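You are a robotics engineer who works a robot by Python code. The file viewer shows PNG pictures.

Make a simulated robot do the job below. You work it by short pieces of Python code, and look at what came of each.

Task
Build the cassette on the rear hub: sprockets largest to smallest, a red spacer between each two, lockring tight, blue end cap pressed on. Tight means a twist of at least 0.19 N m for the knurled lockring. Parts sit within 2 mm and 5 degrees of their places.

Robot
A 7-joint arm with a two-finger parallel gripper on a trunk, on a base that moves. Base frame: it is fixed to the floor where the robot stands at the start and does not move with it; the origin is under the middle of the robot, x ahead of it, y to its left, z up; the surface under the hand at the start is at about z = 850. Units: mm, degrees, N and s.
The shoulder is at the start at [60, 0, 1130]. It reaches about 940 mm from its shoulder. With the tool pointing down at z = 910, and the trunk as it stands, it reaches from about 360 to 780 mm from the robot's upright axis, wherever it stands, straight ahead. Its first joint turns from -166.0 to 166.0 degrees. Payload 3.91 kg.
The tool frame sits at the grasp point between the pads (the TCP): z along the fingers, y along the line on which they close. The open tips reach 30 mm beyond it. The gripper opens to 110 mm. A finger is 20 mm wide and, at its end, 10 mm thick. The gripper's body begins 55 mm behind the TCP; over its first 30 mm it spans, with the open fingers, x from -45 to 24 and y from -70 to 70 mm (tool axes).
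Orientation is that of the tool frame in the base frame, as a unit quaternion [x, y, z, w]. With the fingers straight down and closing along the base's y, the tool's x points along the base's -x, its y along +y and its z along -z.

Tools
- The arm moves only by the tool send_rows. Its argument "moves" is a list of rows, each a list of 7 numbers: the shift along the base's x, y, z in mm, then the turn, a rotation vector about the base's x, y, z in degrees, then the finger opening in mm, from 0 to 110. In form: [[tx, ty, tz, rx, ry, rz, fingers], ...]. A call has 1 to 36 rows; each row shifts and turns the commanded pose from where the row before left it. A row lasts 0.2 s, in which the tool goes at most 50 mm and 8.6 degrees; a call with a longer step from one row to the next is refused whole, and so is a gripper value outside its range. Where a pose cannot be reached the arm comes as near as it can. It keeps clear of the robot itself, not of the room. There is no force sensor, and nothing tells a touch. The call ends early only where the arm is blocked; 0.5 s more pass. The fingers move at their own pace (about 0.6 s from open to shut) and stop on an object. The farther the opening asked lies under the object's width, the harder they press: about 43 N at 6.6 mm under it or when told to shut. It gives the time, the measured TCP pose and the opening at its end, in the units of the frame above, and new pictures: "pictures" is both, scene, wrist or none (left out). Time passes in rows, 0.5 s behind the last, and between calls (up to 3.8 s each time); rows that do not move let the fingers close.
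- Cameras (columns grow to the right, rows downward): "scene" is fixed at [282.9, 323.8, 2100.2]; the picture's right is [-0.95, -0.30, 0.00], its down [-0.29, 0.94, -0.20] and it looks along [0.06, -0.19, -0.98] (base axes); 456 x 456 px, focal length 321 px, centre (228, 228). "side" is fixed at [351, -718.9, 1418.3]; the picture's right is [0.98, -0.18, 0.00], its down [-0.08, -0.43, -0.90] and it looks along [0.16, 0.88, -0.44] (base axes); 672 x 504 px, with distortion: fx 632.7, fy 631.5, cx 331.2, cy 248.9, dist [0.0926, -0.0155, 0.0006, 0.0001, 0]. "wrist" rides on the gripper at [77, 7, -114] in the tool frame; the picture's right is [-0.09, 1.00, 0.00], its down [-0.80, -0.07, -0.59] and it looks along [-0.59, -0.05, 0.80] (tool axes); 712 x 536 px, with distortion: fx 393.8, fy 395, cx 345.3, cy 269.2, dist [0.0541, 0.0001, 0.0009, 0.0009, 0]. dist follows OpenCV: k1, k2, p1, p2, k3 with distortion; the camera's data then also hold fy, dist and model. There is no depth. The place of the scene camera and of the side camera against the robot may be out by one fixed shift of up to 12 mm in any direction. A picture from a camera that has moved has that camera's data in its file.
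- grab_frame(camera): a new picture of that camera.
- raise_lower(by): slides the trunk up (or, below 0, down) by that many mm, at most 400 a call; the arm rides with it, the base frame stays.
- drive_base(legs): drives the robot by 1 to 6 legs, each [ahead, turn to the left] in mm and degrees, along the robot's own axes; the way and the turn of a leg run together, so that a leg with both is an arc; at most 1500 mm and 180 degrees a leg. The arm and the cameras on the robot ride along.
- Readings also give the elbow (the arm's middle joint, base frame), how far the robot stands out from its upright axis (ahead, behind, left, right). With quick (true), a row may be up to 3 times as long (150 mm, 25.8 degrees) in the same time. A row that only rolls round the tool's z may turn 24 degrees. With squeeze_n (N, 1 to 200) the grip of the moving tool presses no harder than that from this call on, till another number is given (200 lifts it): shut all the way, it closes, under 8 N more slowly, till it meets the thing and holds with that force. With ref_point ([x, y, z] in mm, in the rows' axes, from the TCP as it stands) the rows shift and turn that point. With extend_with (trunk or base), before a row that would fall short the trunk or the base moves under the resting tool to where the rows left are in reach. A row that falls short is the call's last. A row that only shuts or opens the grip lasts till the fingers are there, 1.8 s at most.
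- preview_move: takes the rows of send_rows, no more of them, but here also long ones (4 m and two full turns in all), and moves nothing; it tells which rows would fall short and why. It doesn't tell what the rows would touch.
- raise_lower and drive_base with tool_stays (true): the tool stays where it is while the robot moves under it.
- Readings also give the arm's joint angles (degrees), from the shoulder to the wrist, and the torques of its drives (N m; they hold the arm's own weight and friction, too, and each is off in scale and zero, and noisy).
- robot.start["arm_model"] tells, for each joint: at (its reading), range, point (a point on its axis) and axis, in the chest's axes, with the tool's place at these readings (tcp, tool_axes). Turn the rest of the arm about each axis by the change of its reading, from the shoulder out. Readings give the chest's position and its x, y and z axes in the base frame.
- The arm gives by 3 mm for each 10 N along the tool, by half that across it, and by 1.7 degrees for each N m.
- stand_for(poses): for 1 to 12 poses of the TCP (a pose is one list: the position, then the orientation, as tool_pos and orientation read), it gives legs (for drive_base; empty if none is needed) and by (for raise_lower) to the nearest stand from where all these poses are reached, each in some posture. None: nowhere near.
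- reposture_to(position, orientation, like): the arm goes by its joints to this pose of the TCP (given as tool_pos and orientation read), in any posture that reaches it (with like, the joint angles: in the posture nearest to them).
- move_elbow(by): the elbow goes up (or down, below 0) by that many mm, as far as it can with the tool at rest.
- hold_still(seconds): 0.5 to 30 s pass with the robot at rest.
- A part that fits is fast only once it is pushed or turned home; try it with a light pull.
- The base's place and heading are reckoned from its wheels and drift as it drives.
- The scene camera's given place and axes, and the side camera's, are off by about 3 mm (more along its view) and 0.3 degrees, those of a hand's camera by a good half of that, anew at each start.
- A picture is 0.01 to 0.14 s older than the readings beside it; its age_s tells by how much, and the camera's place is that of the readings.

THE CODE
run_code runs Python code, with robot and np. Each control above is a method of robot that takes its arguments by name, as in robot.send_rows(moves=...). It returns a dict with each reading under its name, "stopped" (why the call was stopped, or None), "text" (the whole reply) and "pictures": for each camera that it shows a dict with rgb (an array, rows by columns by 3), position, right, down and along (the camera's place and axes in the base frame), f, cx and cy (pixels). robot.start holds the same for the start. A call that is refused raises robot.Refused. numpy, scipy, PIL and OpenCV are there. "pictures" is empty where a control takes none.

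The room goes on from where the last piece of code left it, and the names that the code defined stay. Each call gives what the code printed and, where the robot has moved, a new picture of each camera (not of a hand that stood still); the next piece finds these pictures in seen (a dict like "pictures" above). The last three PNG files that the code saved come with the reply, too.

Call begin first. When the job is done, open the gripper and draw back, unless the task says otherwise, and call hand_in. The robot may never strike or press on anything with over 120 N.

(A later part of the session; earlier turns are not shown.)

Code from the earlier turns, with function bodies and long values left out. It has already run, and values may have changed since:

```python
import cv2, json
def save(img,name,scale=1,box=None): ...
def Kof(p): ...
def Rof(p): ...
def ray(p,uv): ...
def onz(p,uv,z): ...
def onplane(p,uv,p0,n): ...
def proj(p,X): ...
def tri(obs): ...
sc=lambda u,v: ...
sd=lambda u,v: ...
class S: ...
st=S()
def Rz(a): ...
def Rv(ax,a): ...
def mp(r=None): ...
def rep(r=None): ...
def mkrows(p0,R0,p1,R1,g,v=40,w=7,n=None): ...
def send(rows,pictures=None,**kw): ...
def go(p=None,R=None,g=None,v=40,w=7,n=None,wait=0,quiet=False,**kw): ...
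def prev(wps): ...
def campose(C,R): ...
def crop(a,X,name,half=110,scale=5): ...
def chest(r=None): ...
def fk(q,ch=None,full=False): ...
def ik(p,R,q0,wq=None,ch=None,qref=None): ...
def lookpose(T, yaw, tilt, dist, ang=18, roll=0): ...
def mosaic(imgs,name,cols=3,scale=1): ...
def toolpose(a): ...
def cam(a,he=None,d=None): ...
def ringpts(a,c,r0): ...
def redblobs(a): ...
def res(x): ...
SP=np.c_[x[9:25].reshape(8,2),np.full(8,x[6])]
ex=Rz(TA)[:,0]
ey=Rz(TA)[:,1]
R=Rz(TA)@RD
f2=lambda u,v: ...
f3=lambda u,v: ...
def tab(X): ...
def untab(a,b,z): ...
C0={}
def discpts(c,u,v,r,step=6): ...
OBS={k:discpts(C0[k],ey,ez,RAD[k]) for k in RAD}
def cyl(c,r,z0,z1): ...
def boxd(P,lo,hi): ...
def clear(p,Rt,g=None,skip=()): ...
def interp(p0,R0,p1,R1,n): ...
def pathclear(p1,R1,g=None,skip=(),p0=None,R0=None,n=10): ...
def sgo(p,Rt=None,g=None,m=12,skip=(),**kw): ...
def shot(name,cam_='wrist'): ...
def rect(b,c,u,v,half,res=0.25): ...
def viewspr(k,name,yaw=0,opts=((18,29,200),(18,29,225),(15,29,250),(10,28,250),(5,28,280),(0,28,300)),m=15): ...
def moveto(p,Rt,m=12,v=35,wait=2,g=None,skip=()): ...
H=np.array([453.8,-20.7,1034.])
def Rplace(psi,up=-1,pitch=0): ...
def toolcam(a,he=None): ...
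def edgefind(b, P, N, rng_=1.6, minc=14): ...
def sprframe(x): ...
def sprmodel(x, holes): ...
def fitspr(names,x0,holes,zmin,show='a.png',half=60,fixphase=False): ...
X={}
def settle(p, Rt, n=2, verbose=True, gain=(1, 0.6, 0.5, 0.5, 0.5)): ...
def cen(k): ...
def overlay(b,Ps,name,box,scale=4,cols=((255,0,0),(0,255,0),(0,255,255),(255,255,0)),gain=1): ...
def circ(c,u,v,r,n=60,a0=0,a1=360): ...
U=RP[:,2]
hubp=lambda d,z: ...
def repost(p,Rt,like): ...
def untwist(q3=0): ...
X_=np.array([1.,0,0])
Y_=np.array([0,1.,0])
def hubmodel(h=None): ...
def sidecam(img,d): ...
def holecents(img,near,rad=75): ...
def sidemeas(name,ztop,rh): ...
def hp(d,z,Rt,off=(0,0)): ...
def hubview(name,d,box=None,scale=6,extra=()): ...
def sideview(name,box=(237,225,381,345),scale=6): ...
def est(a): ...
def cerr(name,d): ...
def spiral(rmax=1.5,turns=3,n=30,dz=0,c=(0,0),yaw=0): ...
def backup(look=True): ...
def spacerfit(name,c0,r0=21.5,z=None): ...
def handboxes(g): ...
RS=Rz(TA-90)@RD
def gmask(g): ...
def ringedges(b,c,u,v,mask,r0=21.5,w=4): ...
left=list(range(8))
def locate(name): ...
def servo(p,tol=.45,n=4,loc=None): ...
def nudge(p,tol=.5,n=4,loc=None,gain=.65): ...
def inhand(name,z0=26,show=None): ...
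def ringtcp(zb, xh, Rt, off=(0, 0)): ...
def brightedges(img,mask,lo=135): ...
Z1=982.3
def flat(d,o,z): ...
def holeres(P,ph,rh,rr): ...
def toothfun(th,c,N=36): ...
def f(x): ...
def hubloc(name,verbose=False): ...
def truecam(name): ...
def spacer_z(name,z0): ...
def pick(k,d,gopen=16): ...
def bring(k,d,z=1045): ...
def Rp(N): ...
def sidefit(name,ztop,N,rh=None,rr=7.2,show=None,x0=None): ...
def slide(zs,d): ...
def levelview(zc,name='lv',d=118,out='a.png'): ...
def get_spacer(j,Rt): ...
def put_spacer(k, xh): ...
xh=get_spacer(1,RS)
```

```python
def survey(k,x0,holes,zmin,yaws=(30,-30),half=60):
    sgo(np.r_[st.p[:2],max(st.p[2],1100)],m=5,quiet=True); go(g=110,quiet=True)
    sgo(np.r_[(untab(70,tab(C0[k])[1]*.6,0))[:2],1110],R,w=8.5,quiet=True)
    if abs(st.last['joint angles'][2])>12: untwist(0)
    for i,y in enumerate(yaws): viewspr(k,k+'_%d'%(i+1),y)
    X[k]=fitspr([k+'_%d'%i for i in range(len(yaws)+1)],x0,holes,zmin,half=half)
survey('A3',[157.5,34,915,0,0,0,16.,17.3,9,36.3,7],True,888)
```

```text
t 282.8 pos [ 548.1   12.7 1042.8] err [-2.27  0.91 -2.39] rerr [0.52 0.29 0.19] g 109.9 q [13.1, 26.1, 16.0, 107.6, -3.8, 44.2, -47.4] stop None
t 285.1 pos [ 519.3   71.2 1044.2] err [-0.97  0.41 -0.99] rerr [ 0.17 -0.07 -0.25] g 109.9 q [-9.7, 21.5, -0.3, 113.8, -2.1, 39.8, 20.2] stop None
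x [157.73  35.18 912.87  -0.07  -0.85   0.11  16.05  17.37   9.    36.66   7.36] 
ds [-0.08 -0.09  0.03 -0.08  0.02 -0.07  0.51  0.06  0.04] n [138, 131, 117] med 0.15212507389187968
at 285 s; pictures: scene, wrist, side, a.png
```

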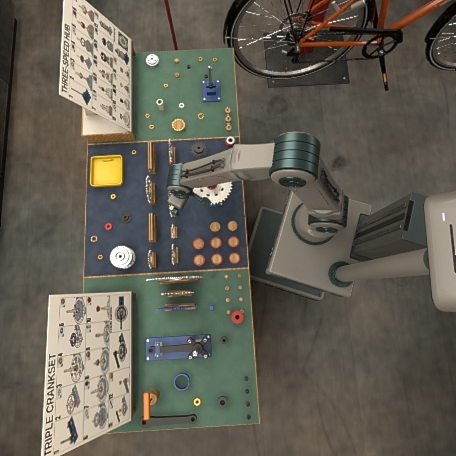

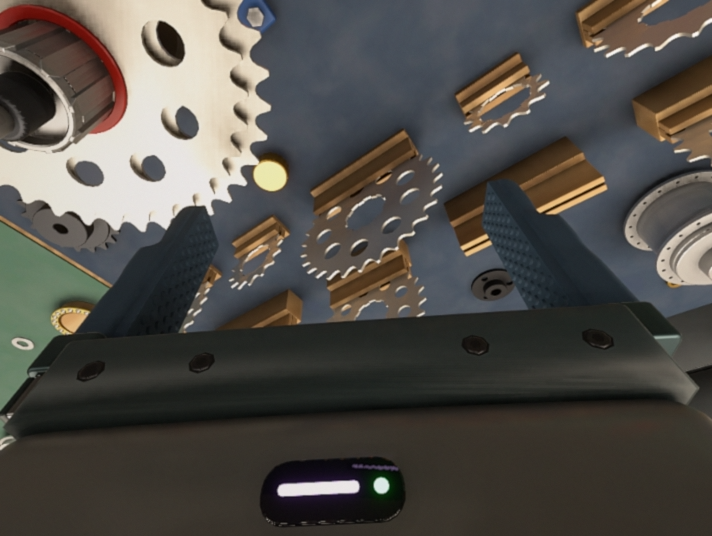

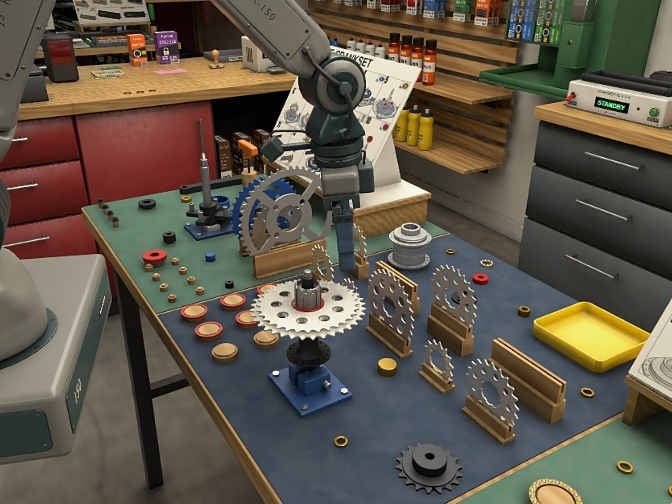

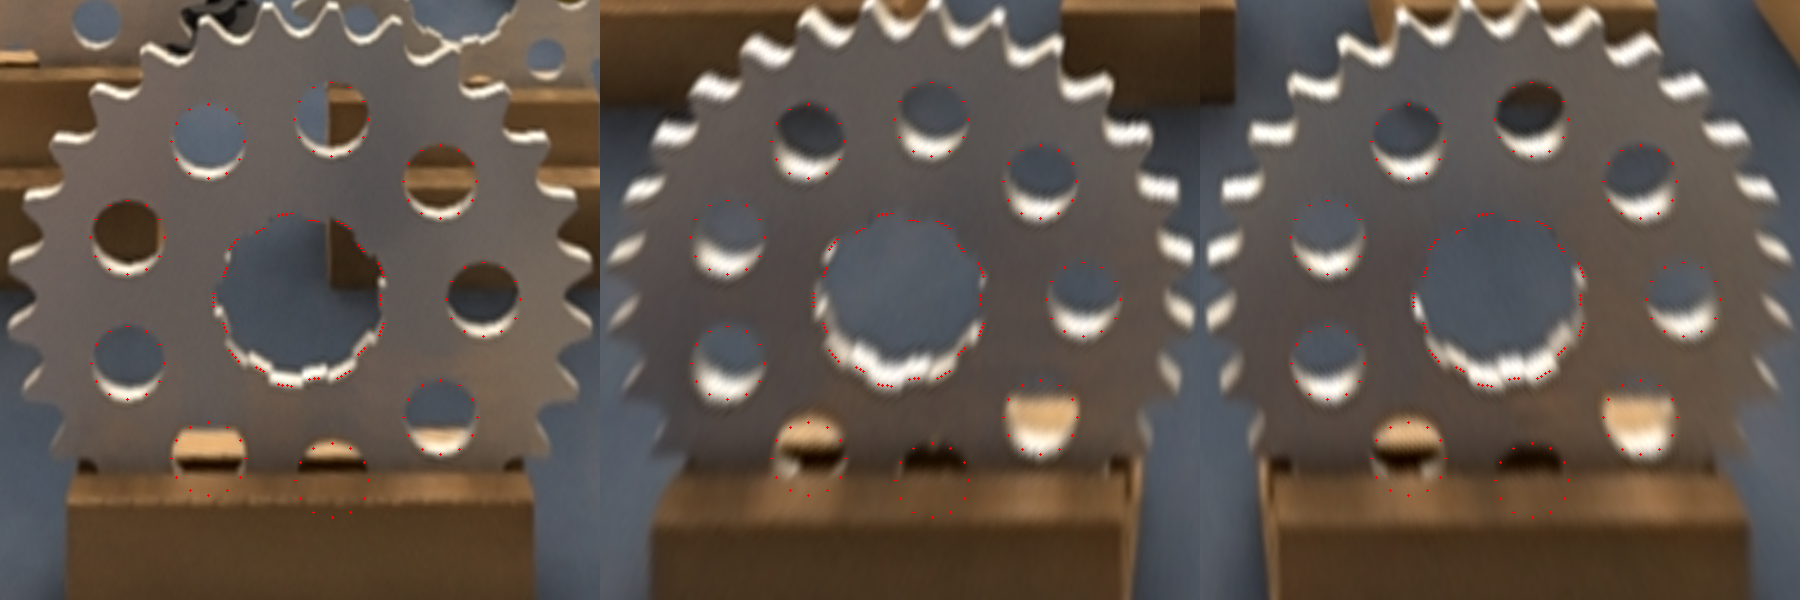

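```python
def approach(d,N,rh,rr=7.2,z=1016.2):
    xs=[]
    for i in range(2):
        shot('r1'); shot('r1s','side'); c=cerr('r1',d); x=sidefit('r1s',c[2]+1,N,rh,rr); print('  readings',c)
        e=np.array([x[0]*.8+c[0]*.2,x[1]*.5+c[1]*.5])
        if i==0: go(st.p+np.r_[-.8*e,1030-st.p[2]],v=8,wait=2,quiet=True)
    go(st.p+np.r_[-.6*e,z-st.p[2]],v=4,wait=2,quiet=True)
    return check(d,N,rh,rr)
def check(d,N,rh,rr=7.2):
    shot('r2'); shot('r2s','side'); c=cerr('r2',d); print('readings',c,'aim z',st.p[2]); x,im=sidefit('r2s',1018.3,N,rh,rr,show=1); mosaic([im,hubview('r2',d)],'a.png',2)
    return x
pick('A3',72); bring('A3',72); x=approach(72,28,36.6)
```

```text
clear at grasp (np.float64(47.4), 'B2', 'f2b')
settled err [ 0.63  1.83 -0.5 ] [-0.06 -0.09  0.23]
settled err [1.08 0.71 0.91] [-0.16 -0.03 -0.28]
t 296.7 pos [591.5  69.8 985.8] err [2.06 0.87 0.93] rerr [-0.13 -0.19 -0.02] g 1.4 q [7.8, 38.9, 21.1, 97.9, -18.3, 46.5, -89.1] stop None
grasp err [1.26 0.27 0.91] [1.09 0.27 0.59]
t 304.2 pos [ 468.9   70.7 1191.2] err [-1.1  0.7 -0.3] rerr [-0.11 -0.03 -0.04] g 1.4 q [-7.6, 6.4, 2.3, 107.4, -0.4, 66.1, -21.0] stop None
t 309.0 pos [ 415.4   41.2 1045.3] err [-0.67  0.58  0.3 ] rerr [-0.12  0.13  0.07] g 1.4 q [-35.1, 41.1, 6.3, 136.7, -81.8, 94.5, 88.0] stop None
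settled err [ 0.21 -1.02 -1.04] [ 0.04 -0.16  0.09]
side centre [ 0.11 -0.03] phase 11.4 tooth 11.99 dr 0.31 inl 295 335
  readings [   0.29   -0.97 1044.08]
side centre [0.04 0.62] phase 11.7 tooth 12.02 dr 0.26 inl 324 367
  readings [   0.19   -0.6  1029.02]
readings [   0.2    -0.24 1015.22] aim z 1016.1999999999998
side centre [-0.72 -2.56] phase 11.02 tooth 12.03 dr -0.01 inl 261 338
at 313 s; pictures: scene, wrist, side, a.png
```

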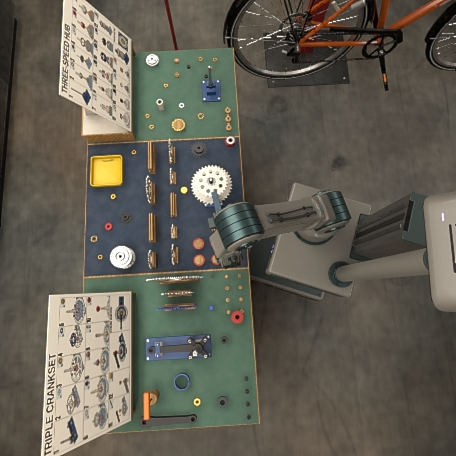

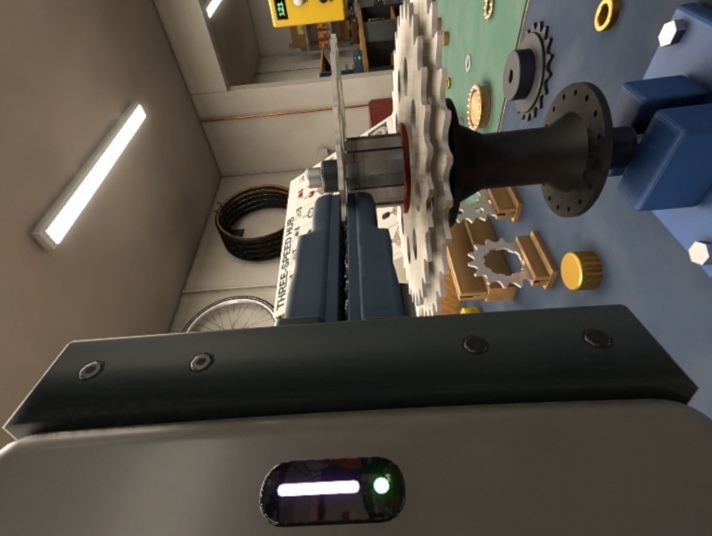

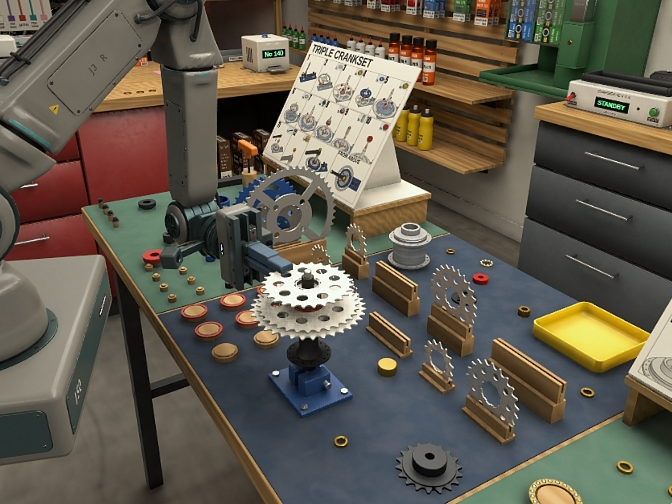

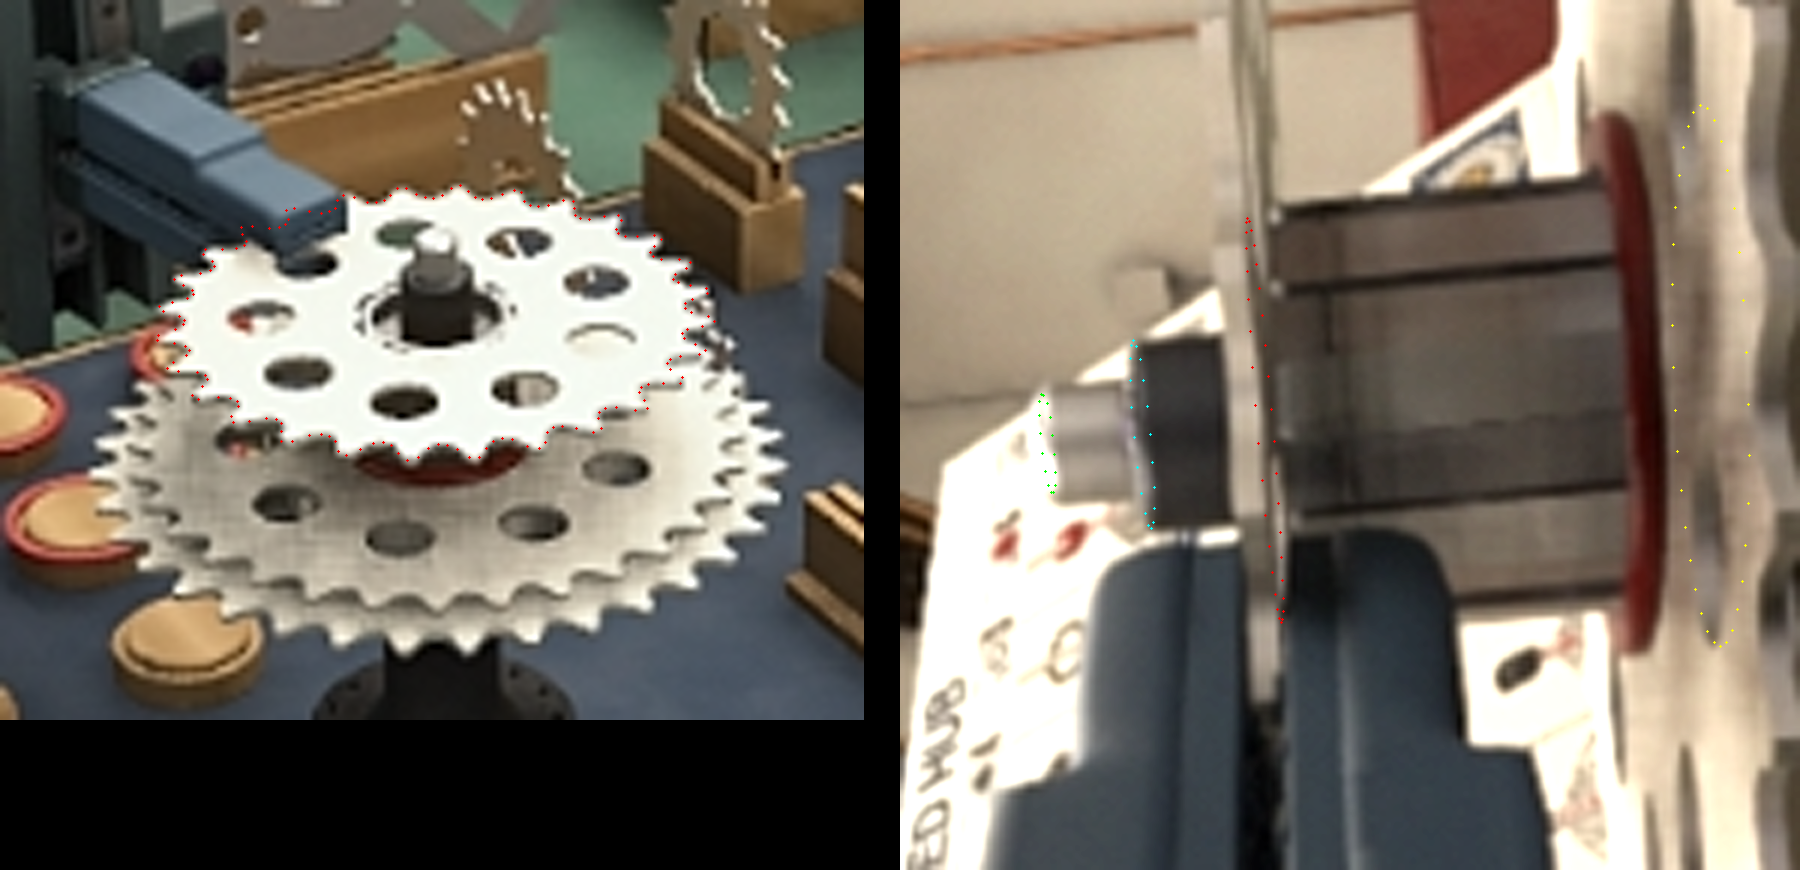

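```python
def release(k,d,rtip):
    top=Z1+4.3*(k-2)
    zs=[z for z in (1012,1007) if z>top+16.5]+[top+15.3]
    slide(zs,d); i0=hubview('r3',d)
    go(g=7,wait=3,quiet=True)
    go(st.p-U*(rtip+30-d+9),v=5,wait=2,quiet=True); i1=hubview('r4',d); i2=sideview('r4s',(237,240,381,360))
    mosaic([i0,i1,i2],'a.png',3,.7)
release(3,72,59.5)
```

```text
1012 [   0.82   -0.51 1011.49]
1007 [   0.32   -0.45 1006.84]
1001.8999999999999 [  -0.3     0.69 1002.15]
at 318 s; pictures: scene, wrist, side, a.png
```

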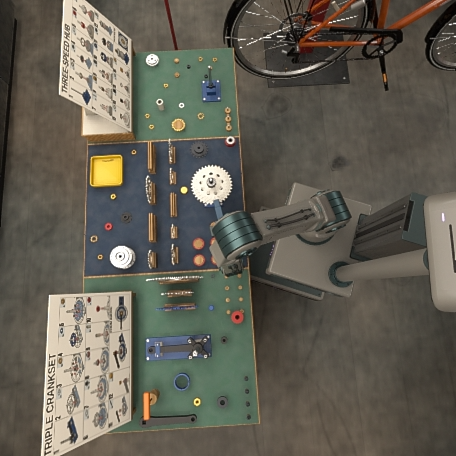

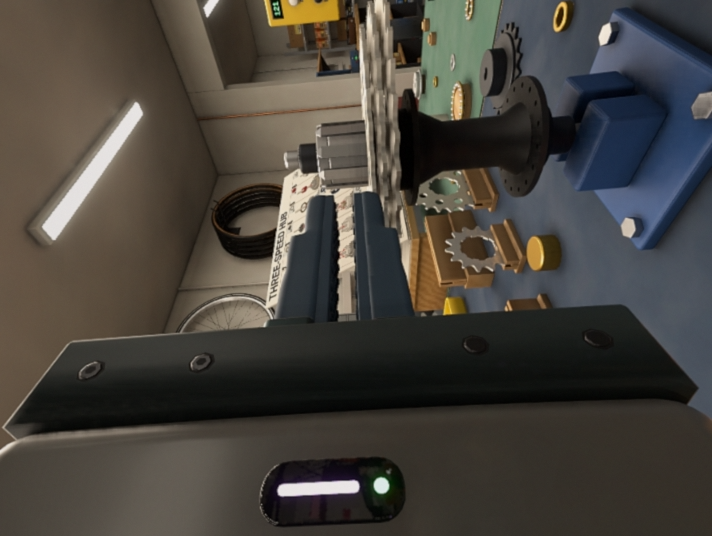

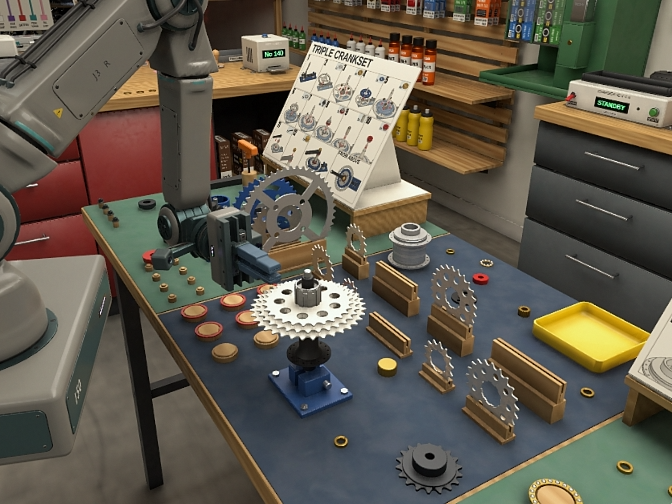

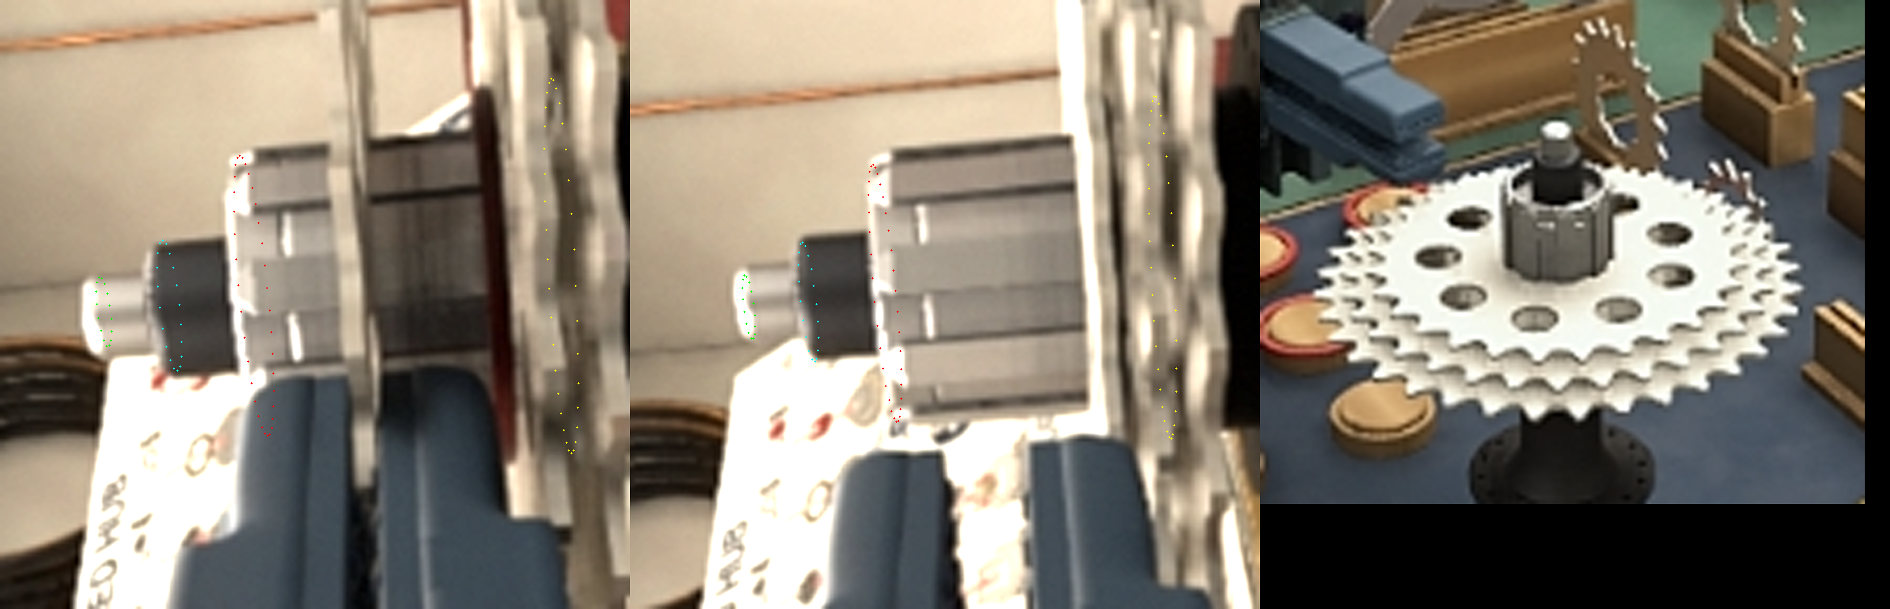

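```python
_=levelview(987,out='b.png')
OBS['s3']=discpts([H[0],H[1],989.9],ex,ey,60)
backup()
xh=get_spacer(4,RS)
```

```text
t 324.8 pos [ 398.4   97.  1110.1] err [-1.6 -3.   0.1] rerr [ 0.31 -0.27 -0.04] g 6.2 q [-9.6, 3.0, 6.6, 126.4, -0.1, 50.4, -14.8] stop None
t 329.8 pos [317.1 134.7 902.6] err [-1.33 -2.91 -1.82] rerr [-0.19 -0.28  0.14] g 52.4 q [-25.1, 27.4, 2.8, 145.3, -11.7, 7.3, 108.2] stop None
  hover [-0.34 -2.65 -1.6 ]
  err [ 0.82 -0.75 -0.54]
  err [-0.55  0.07  0.44]
  err [-0.09  0.25 -0.04]
t 334.2 pos [318.2 137.4 885.4] err [-0.23 -0.21 -1.02] rerr [-0.19 -0.28  0.23] g 42.4 q [-27.1, 30.8, 1.3, 144.7, -11.5, 4.5, 108.6] stop None
in hand [-0.51 -0.13 26.05  0.77  0.97] 38 0.0796077738108198
at 337 s; pictures: scene, wrist, side, b.png, a.png
```

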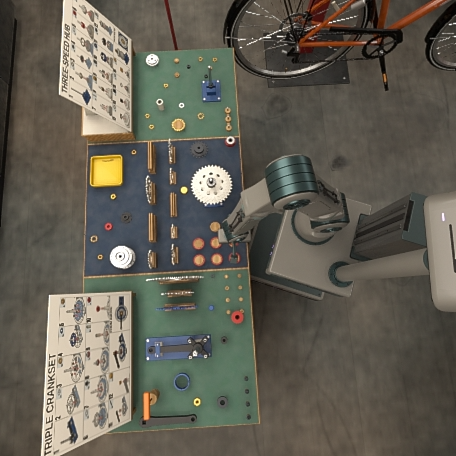

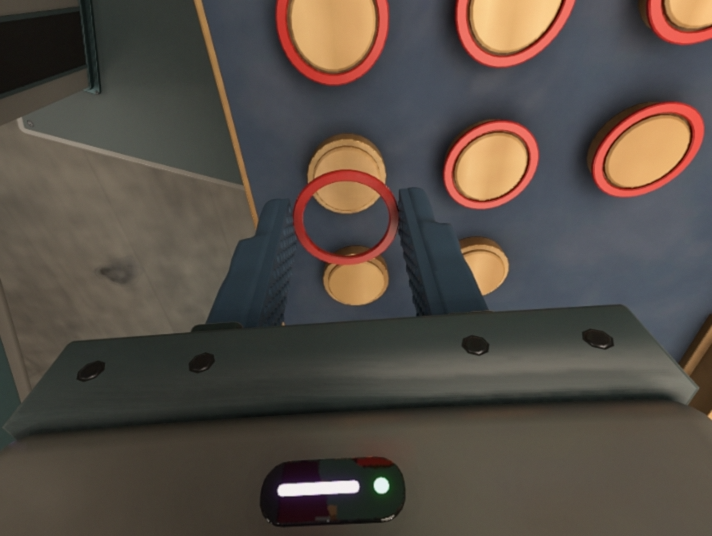

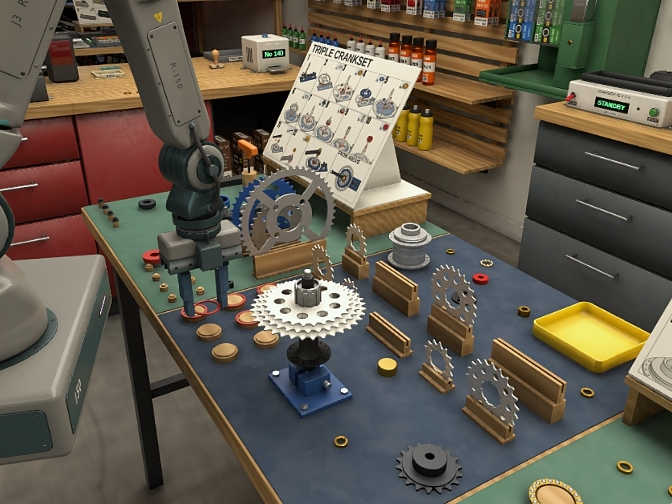

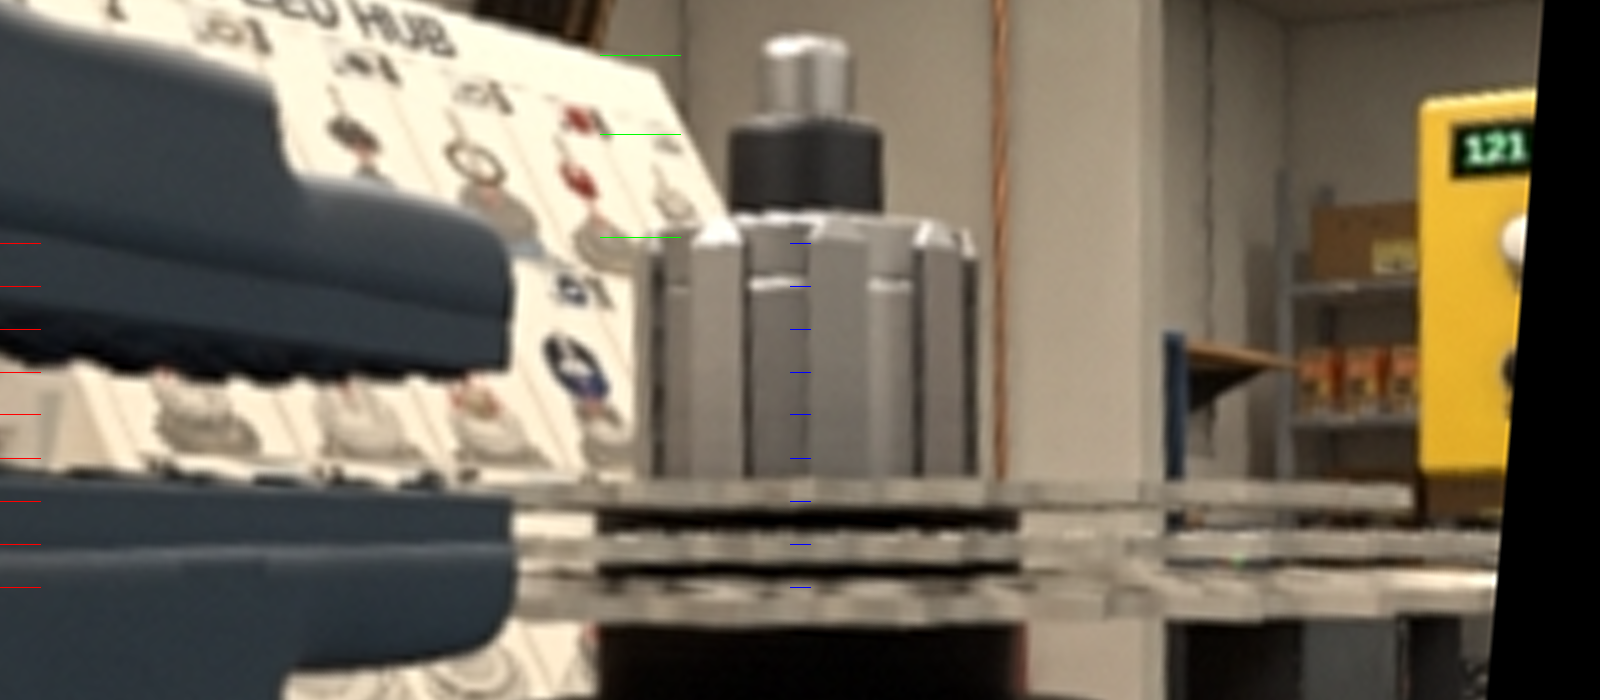

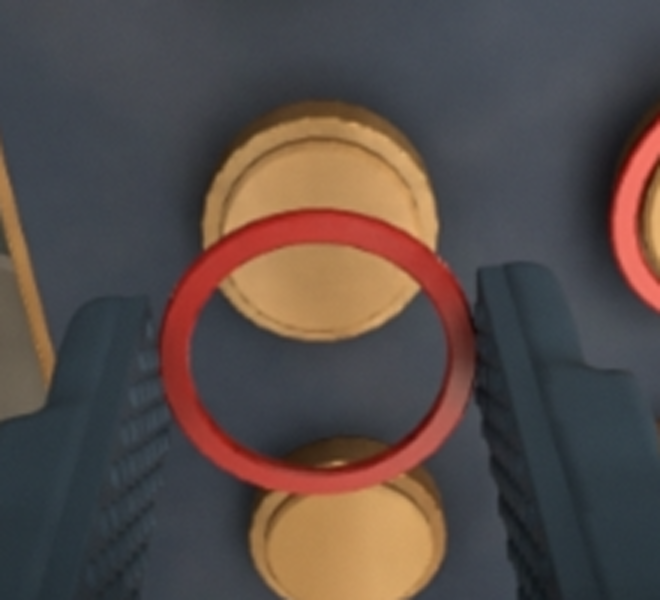

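```python
put_spacer(3,xh)
import shutil; shutil.copy('a.png','b.png')
survey('B2',[237.5,-15,929,0,0,0,16.,17.3,9,32.6,6],True,905,half=55)
```

```text
hubloc [ 0.33 -0.02  1.59 -0.23] 836 0.04356998656906484
  err [-0.39 -0.18 -0.42]
  err [-0.33  0.05 -0.14]
1014 [ 0.28 -0.52  0.2 ]
in hand [-1.19 -0.2  27.38  0.45  0.03] 38 0.08642172834277849
1010 [ 0.15 -0.23 -0.69]
in hand [-1.11 -0.25 27.36  0.81  3.24] 29 0.11054567886858183
end [0.34 0.2  0.38]
hubloc [ 0.59 -1.18  1.87 -0.25] 773 0.04406489000144932
t 355.8 pos [653.1  16.  991.5] err [-0.46 -0.2  -1.11] rerr [0.32 0.04 0.08] g 109.6 q [20.0, 42.2, 23.8, 93.1, -1.4, 36.5, -53.3] stop None
t 358.2 pos [ 616.5   50.  1008.3] err [ 1.06 -1.88 -1.36] rerr [ 0.37 -0.16  0.04] g 109.6 q [-15.4, 32.0, -11.0, 105.5, 2.8, 25.4, 13.6] stop None
x [237.48 -13.31 929.72   0.    -1.12   0.07  15.95  17.26   9.    32.5    5.96] 
ds [-0.45  0.01 -0.03 -0.01 -0.03 -0.1   1.43  0.02  0.17] n [145, 147, 147] med 0.16181722718943276
at 358 s; pictures: scene, wrist, side, b.png, a.png
```

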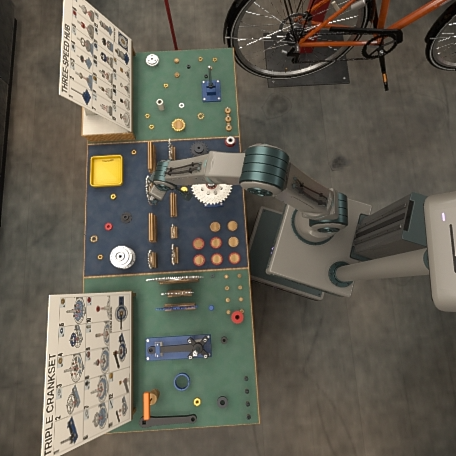

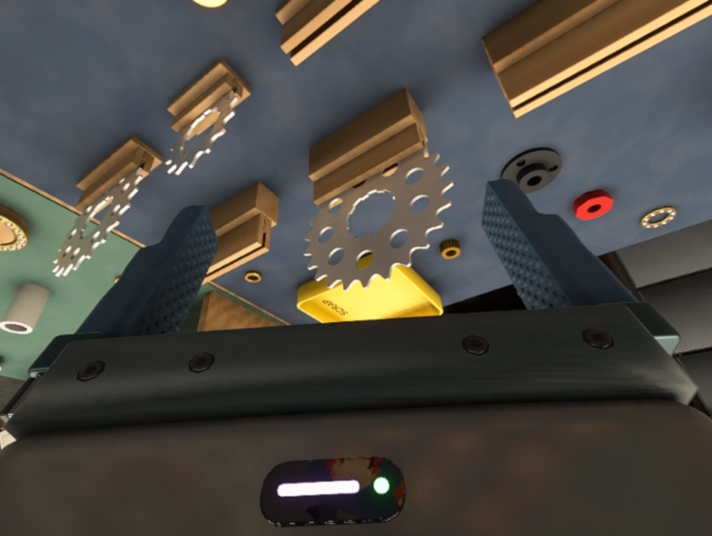

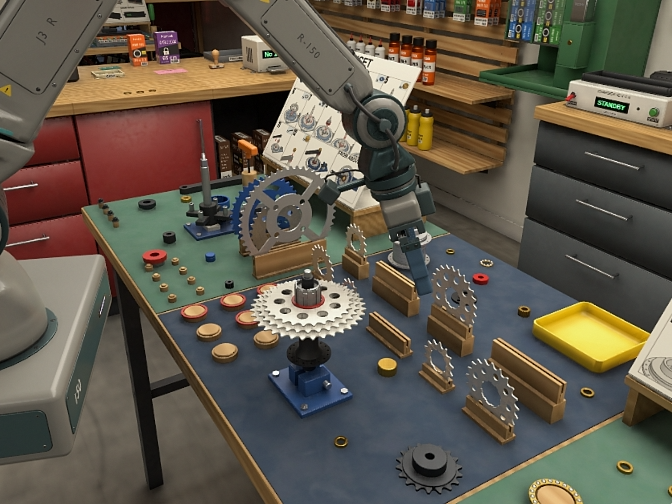

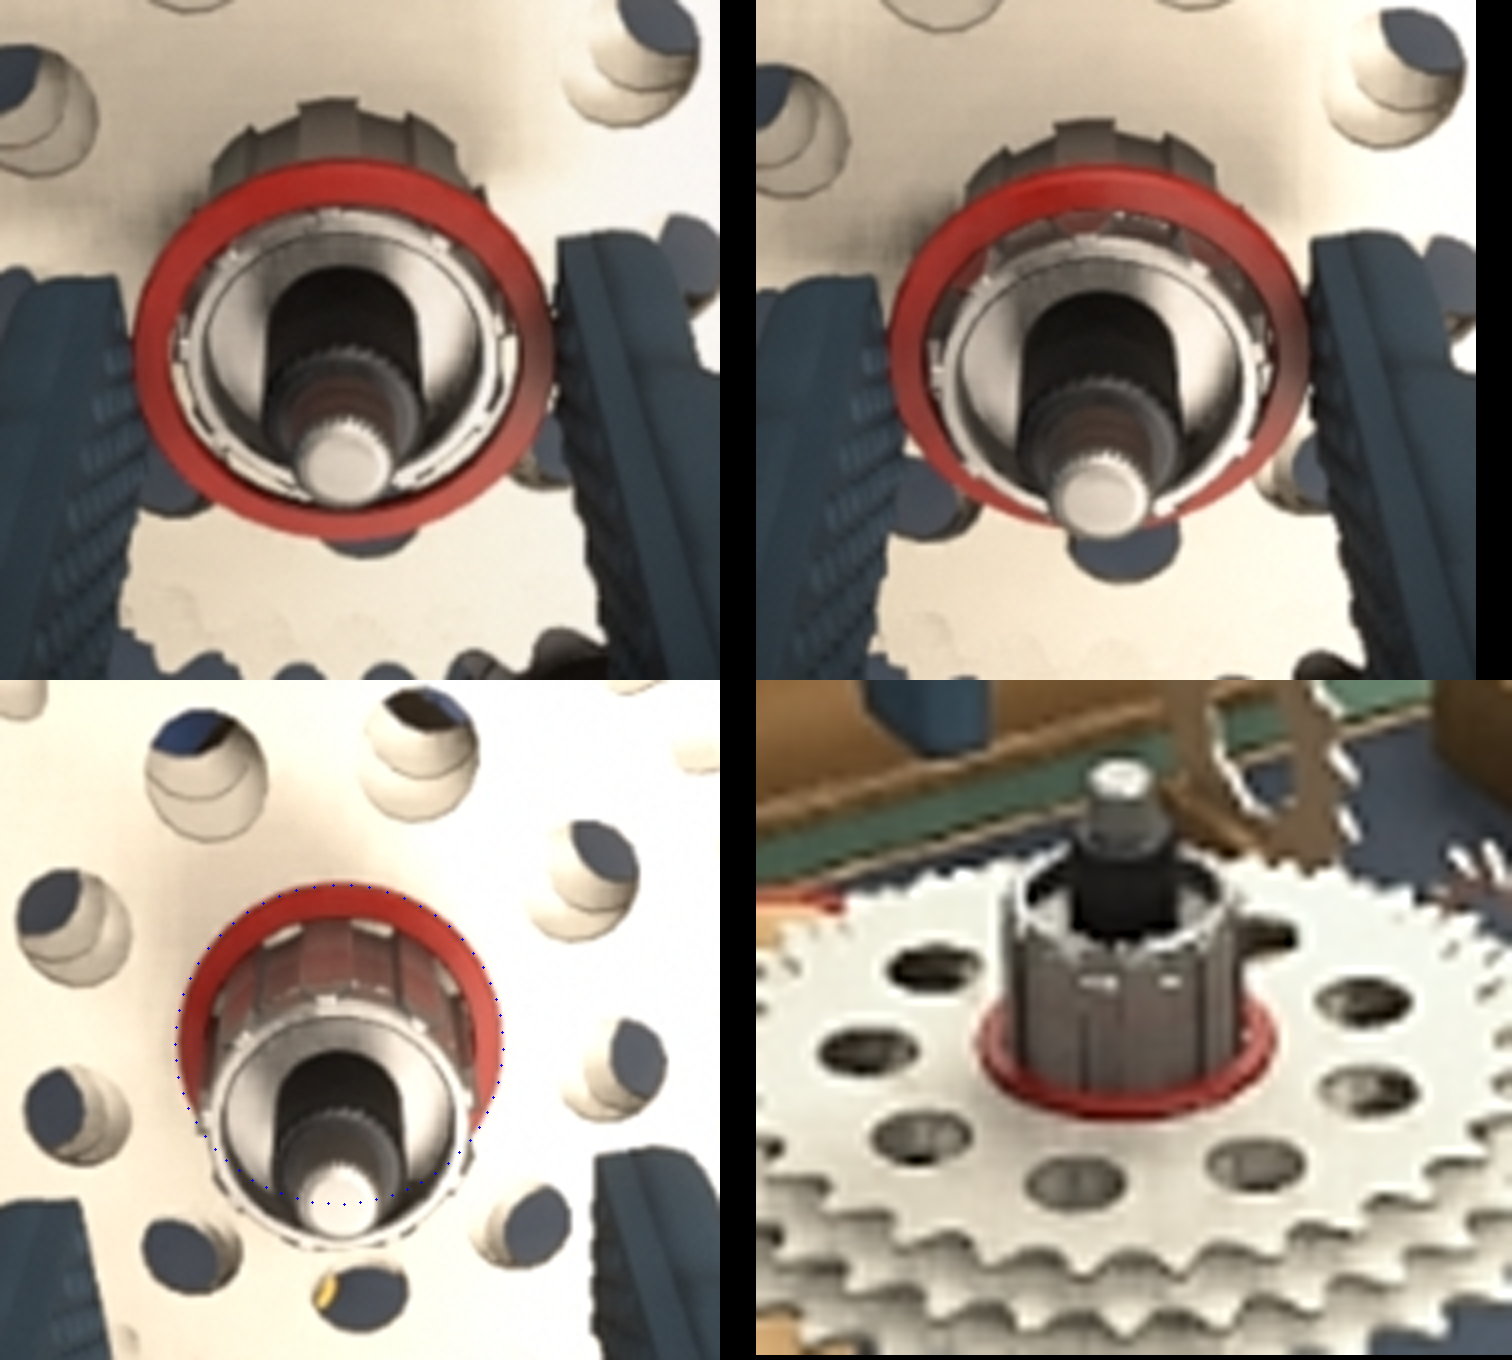

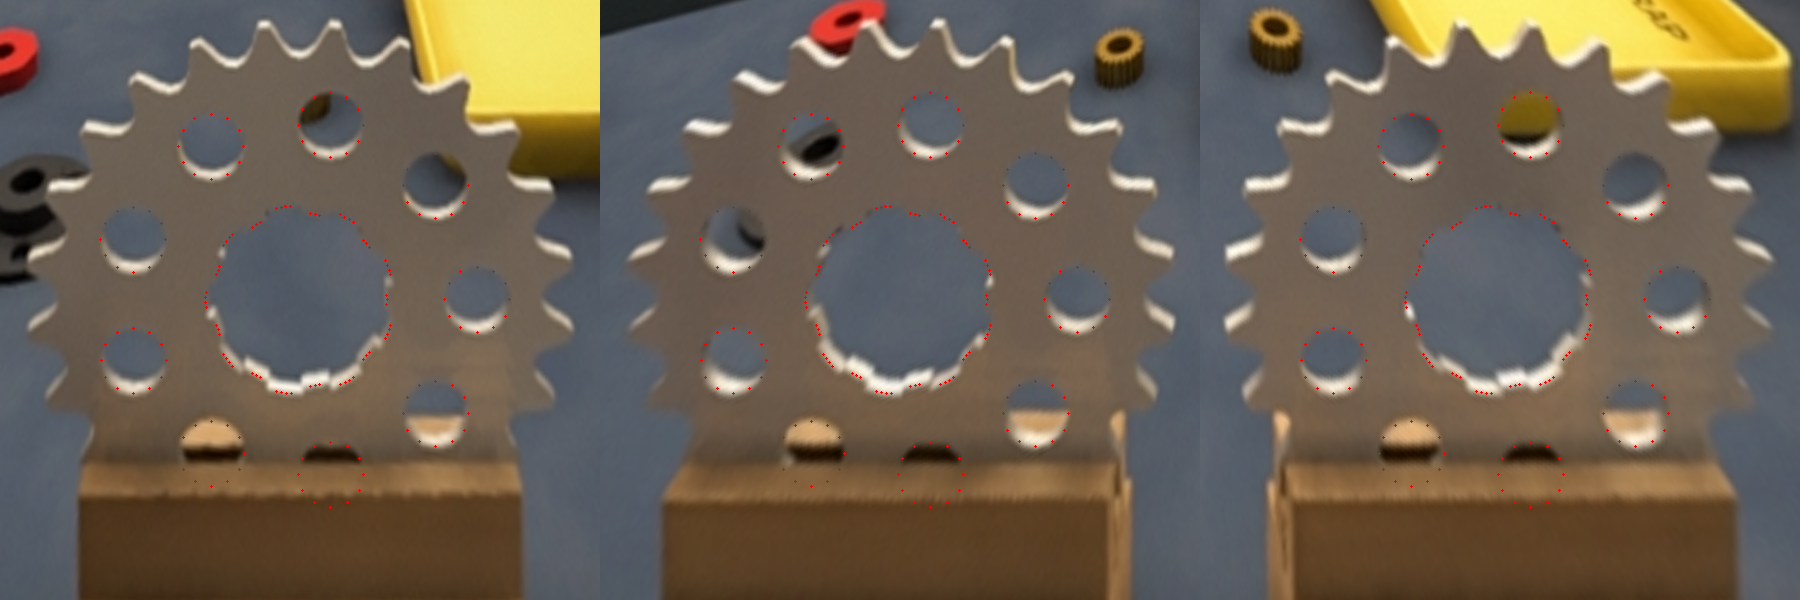

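```python
X['B2'][2]=929.4
pick('B2',64); bring('B2',64); x=approach(64,24,32.5,5.9)
```

```text
clear at grasp (np.float64(92.1), 'A2', 'f1')
settled err [ 1.75 -0.41  0.76] [-0.16 -0.03 -0.18]
settled err [-0.18  0.91 -0.27] [-0.16 -0.03 -0.18]
t 369.6 pos [680.9  53.1 994.4] err [-0.36  0.92  1.  ] rerr [-0.1  -0.35  0.23] g 1.1 q [5.4, 49.2, 17.8, 74.6, -15.9, 58.3, -96.3] stop None
grasp err [ 0.16  0.91 -0.27] [0.17 0.33 0.74]
t 380.5 pos [ 422.2   35.2 1045.1] err [1.94 1.39 0.1 ] rerr [-0.18  0.03 -0.19] g 0.8 q [-28.2, 41.8, 12.2, 136.7, -84.4, 98.3, 88.5] stop None
settled err [0.28 1.59 0.78] [0.16 0.04 0.09]
side centre [ 0.19 -0.33] phase 11.85 tooth 9.01 dr 0.21 inl 260 306
  readings [   0.39    1.65 1045.64]
side centre [-0.27 -0.21] phase 11.26 tooth 8.69 dr 0.08 inl 246 269
  readings [  -0.56    0.14 1030.92]
readings [  -0.97    0.32 1017.67] aim z 1016.1999999999998
side centre [-1.26  0.64] phase 11.28 tooth 8.95 dr 0.19 inl 257 319
at 384 s; pictures: scene, wrist, side, a.png
```

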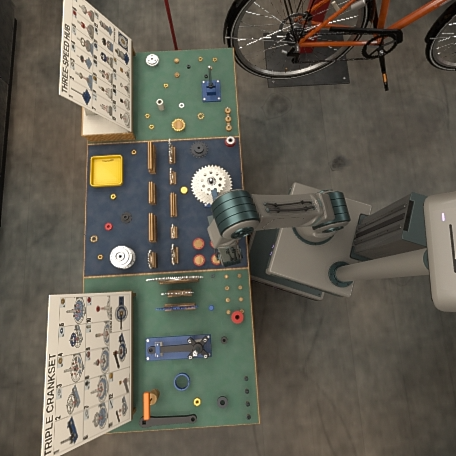

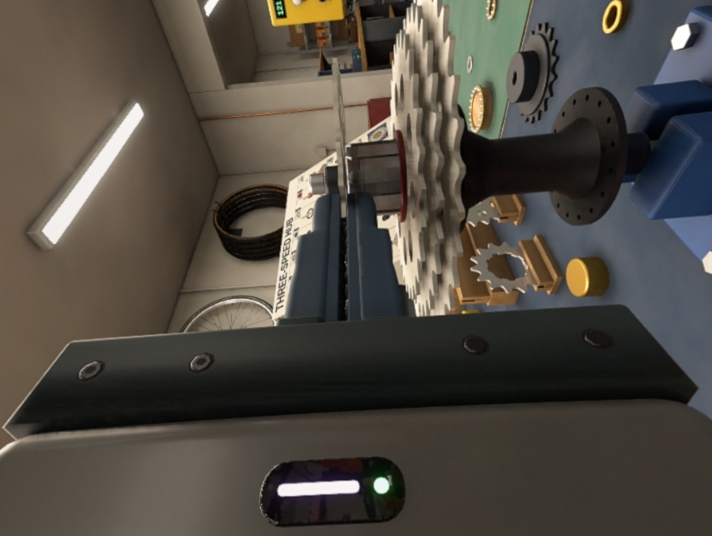

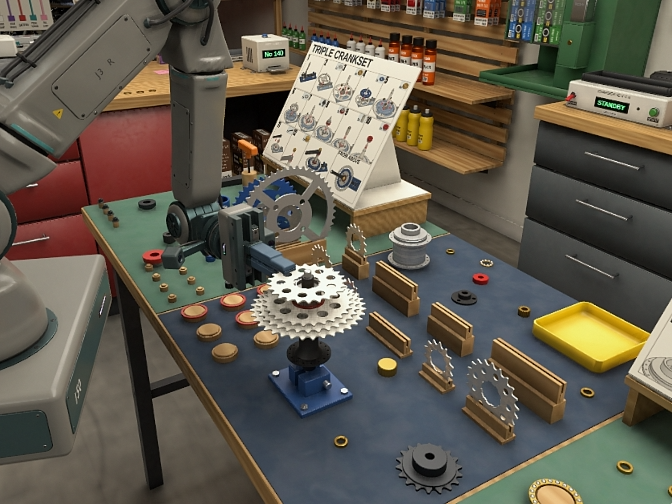

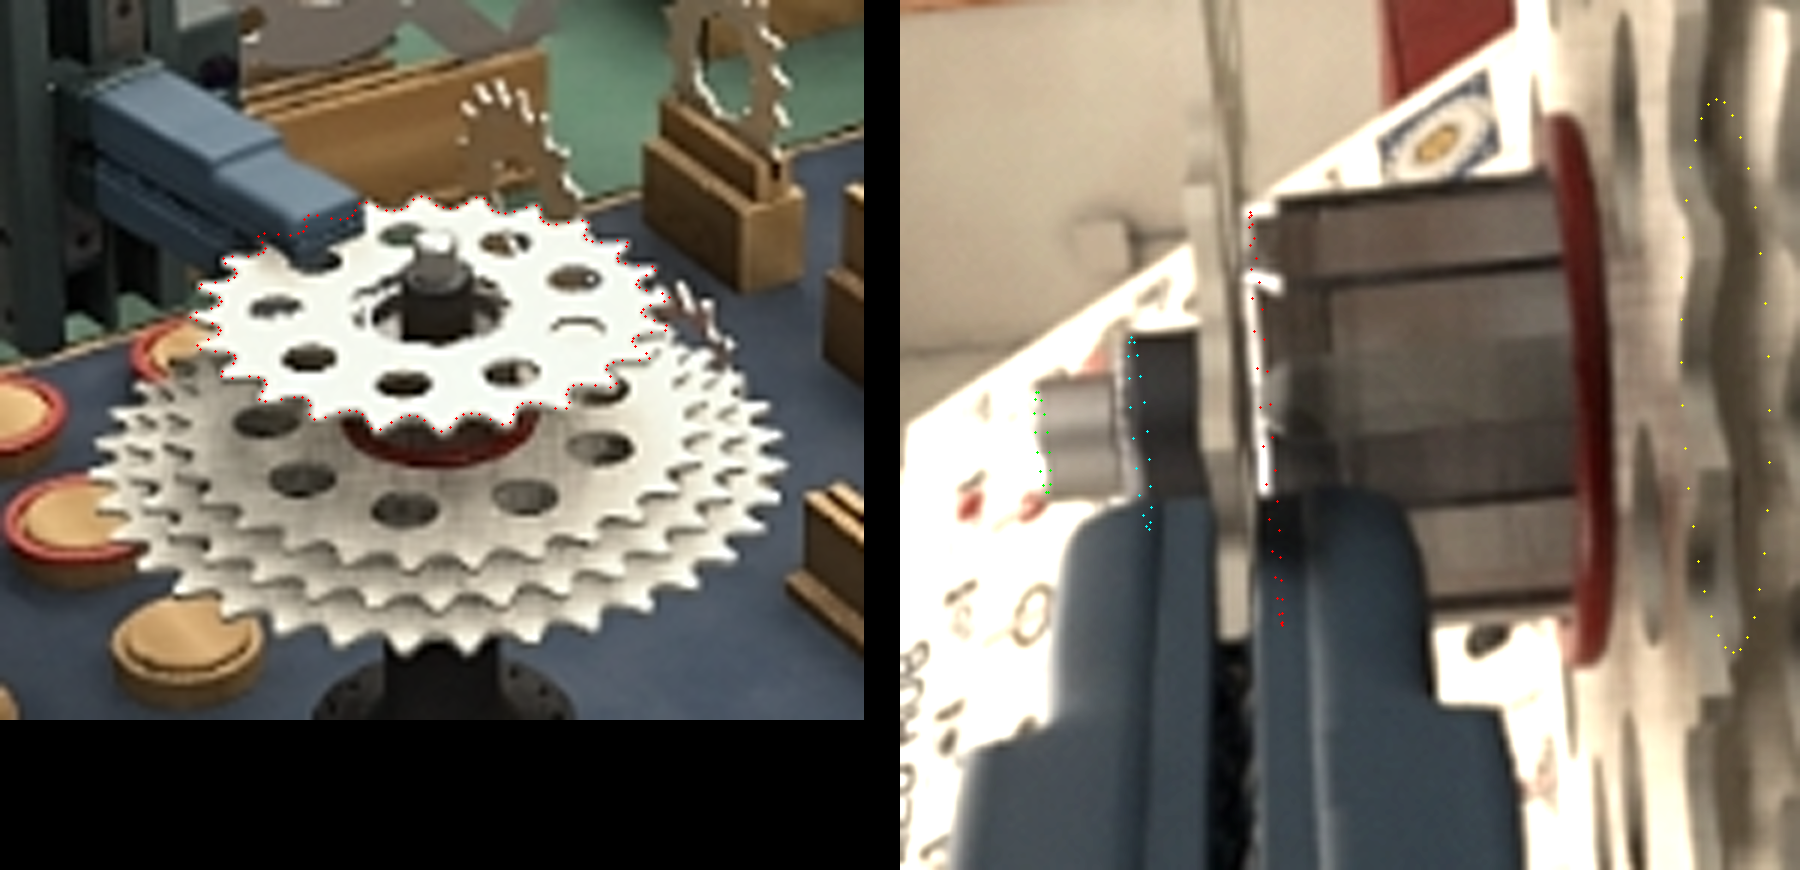

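```python
spiral(.8,2,18,-1.0,(1.0,-.3)); x=check(64,24,32.5,5.9)
```

```text
t 388.1 pos [ 420.3   33.  1015.5] err [-0.98 -0.    0.3 ] rerr [-0.4  -0.37  0.17] g 1.0 q [-28.9, 47.0, 11.0, 135.7, -84.9, 98.4, 92.9] stop None
readings [  -0.13   -0.08 1016.93] aim z 1015.2
side centre [ 0.08 -0.61] phase 12.24 tooth 9.3 dr -0.13 inl 212 300
at 388 s; pictures: scene, wrist, side, a.png
```

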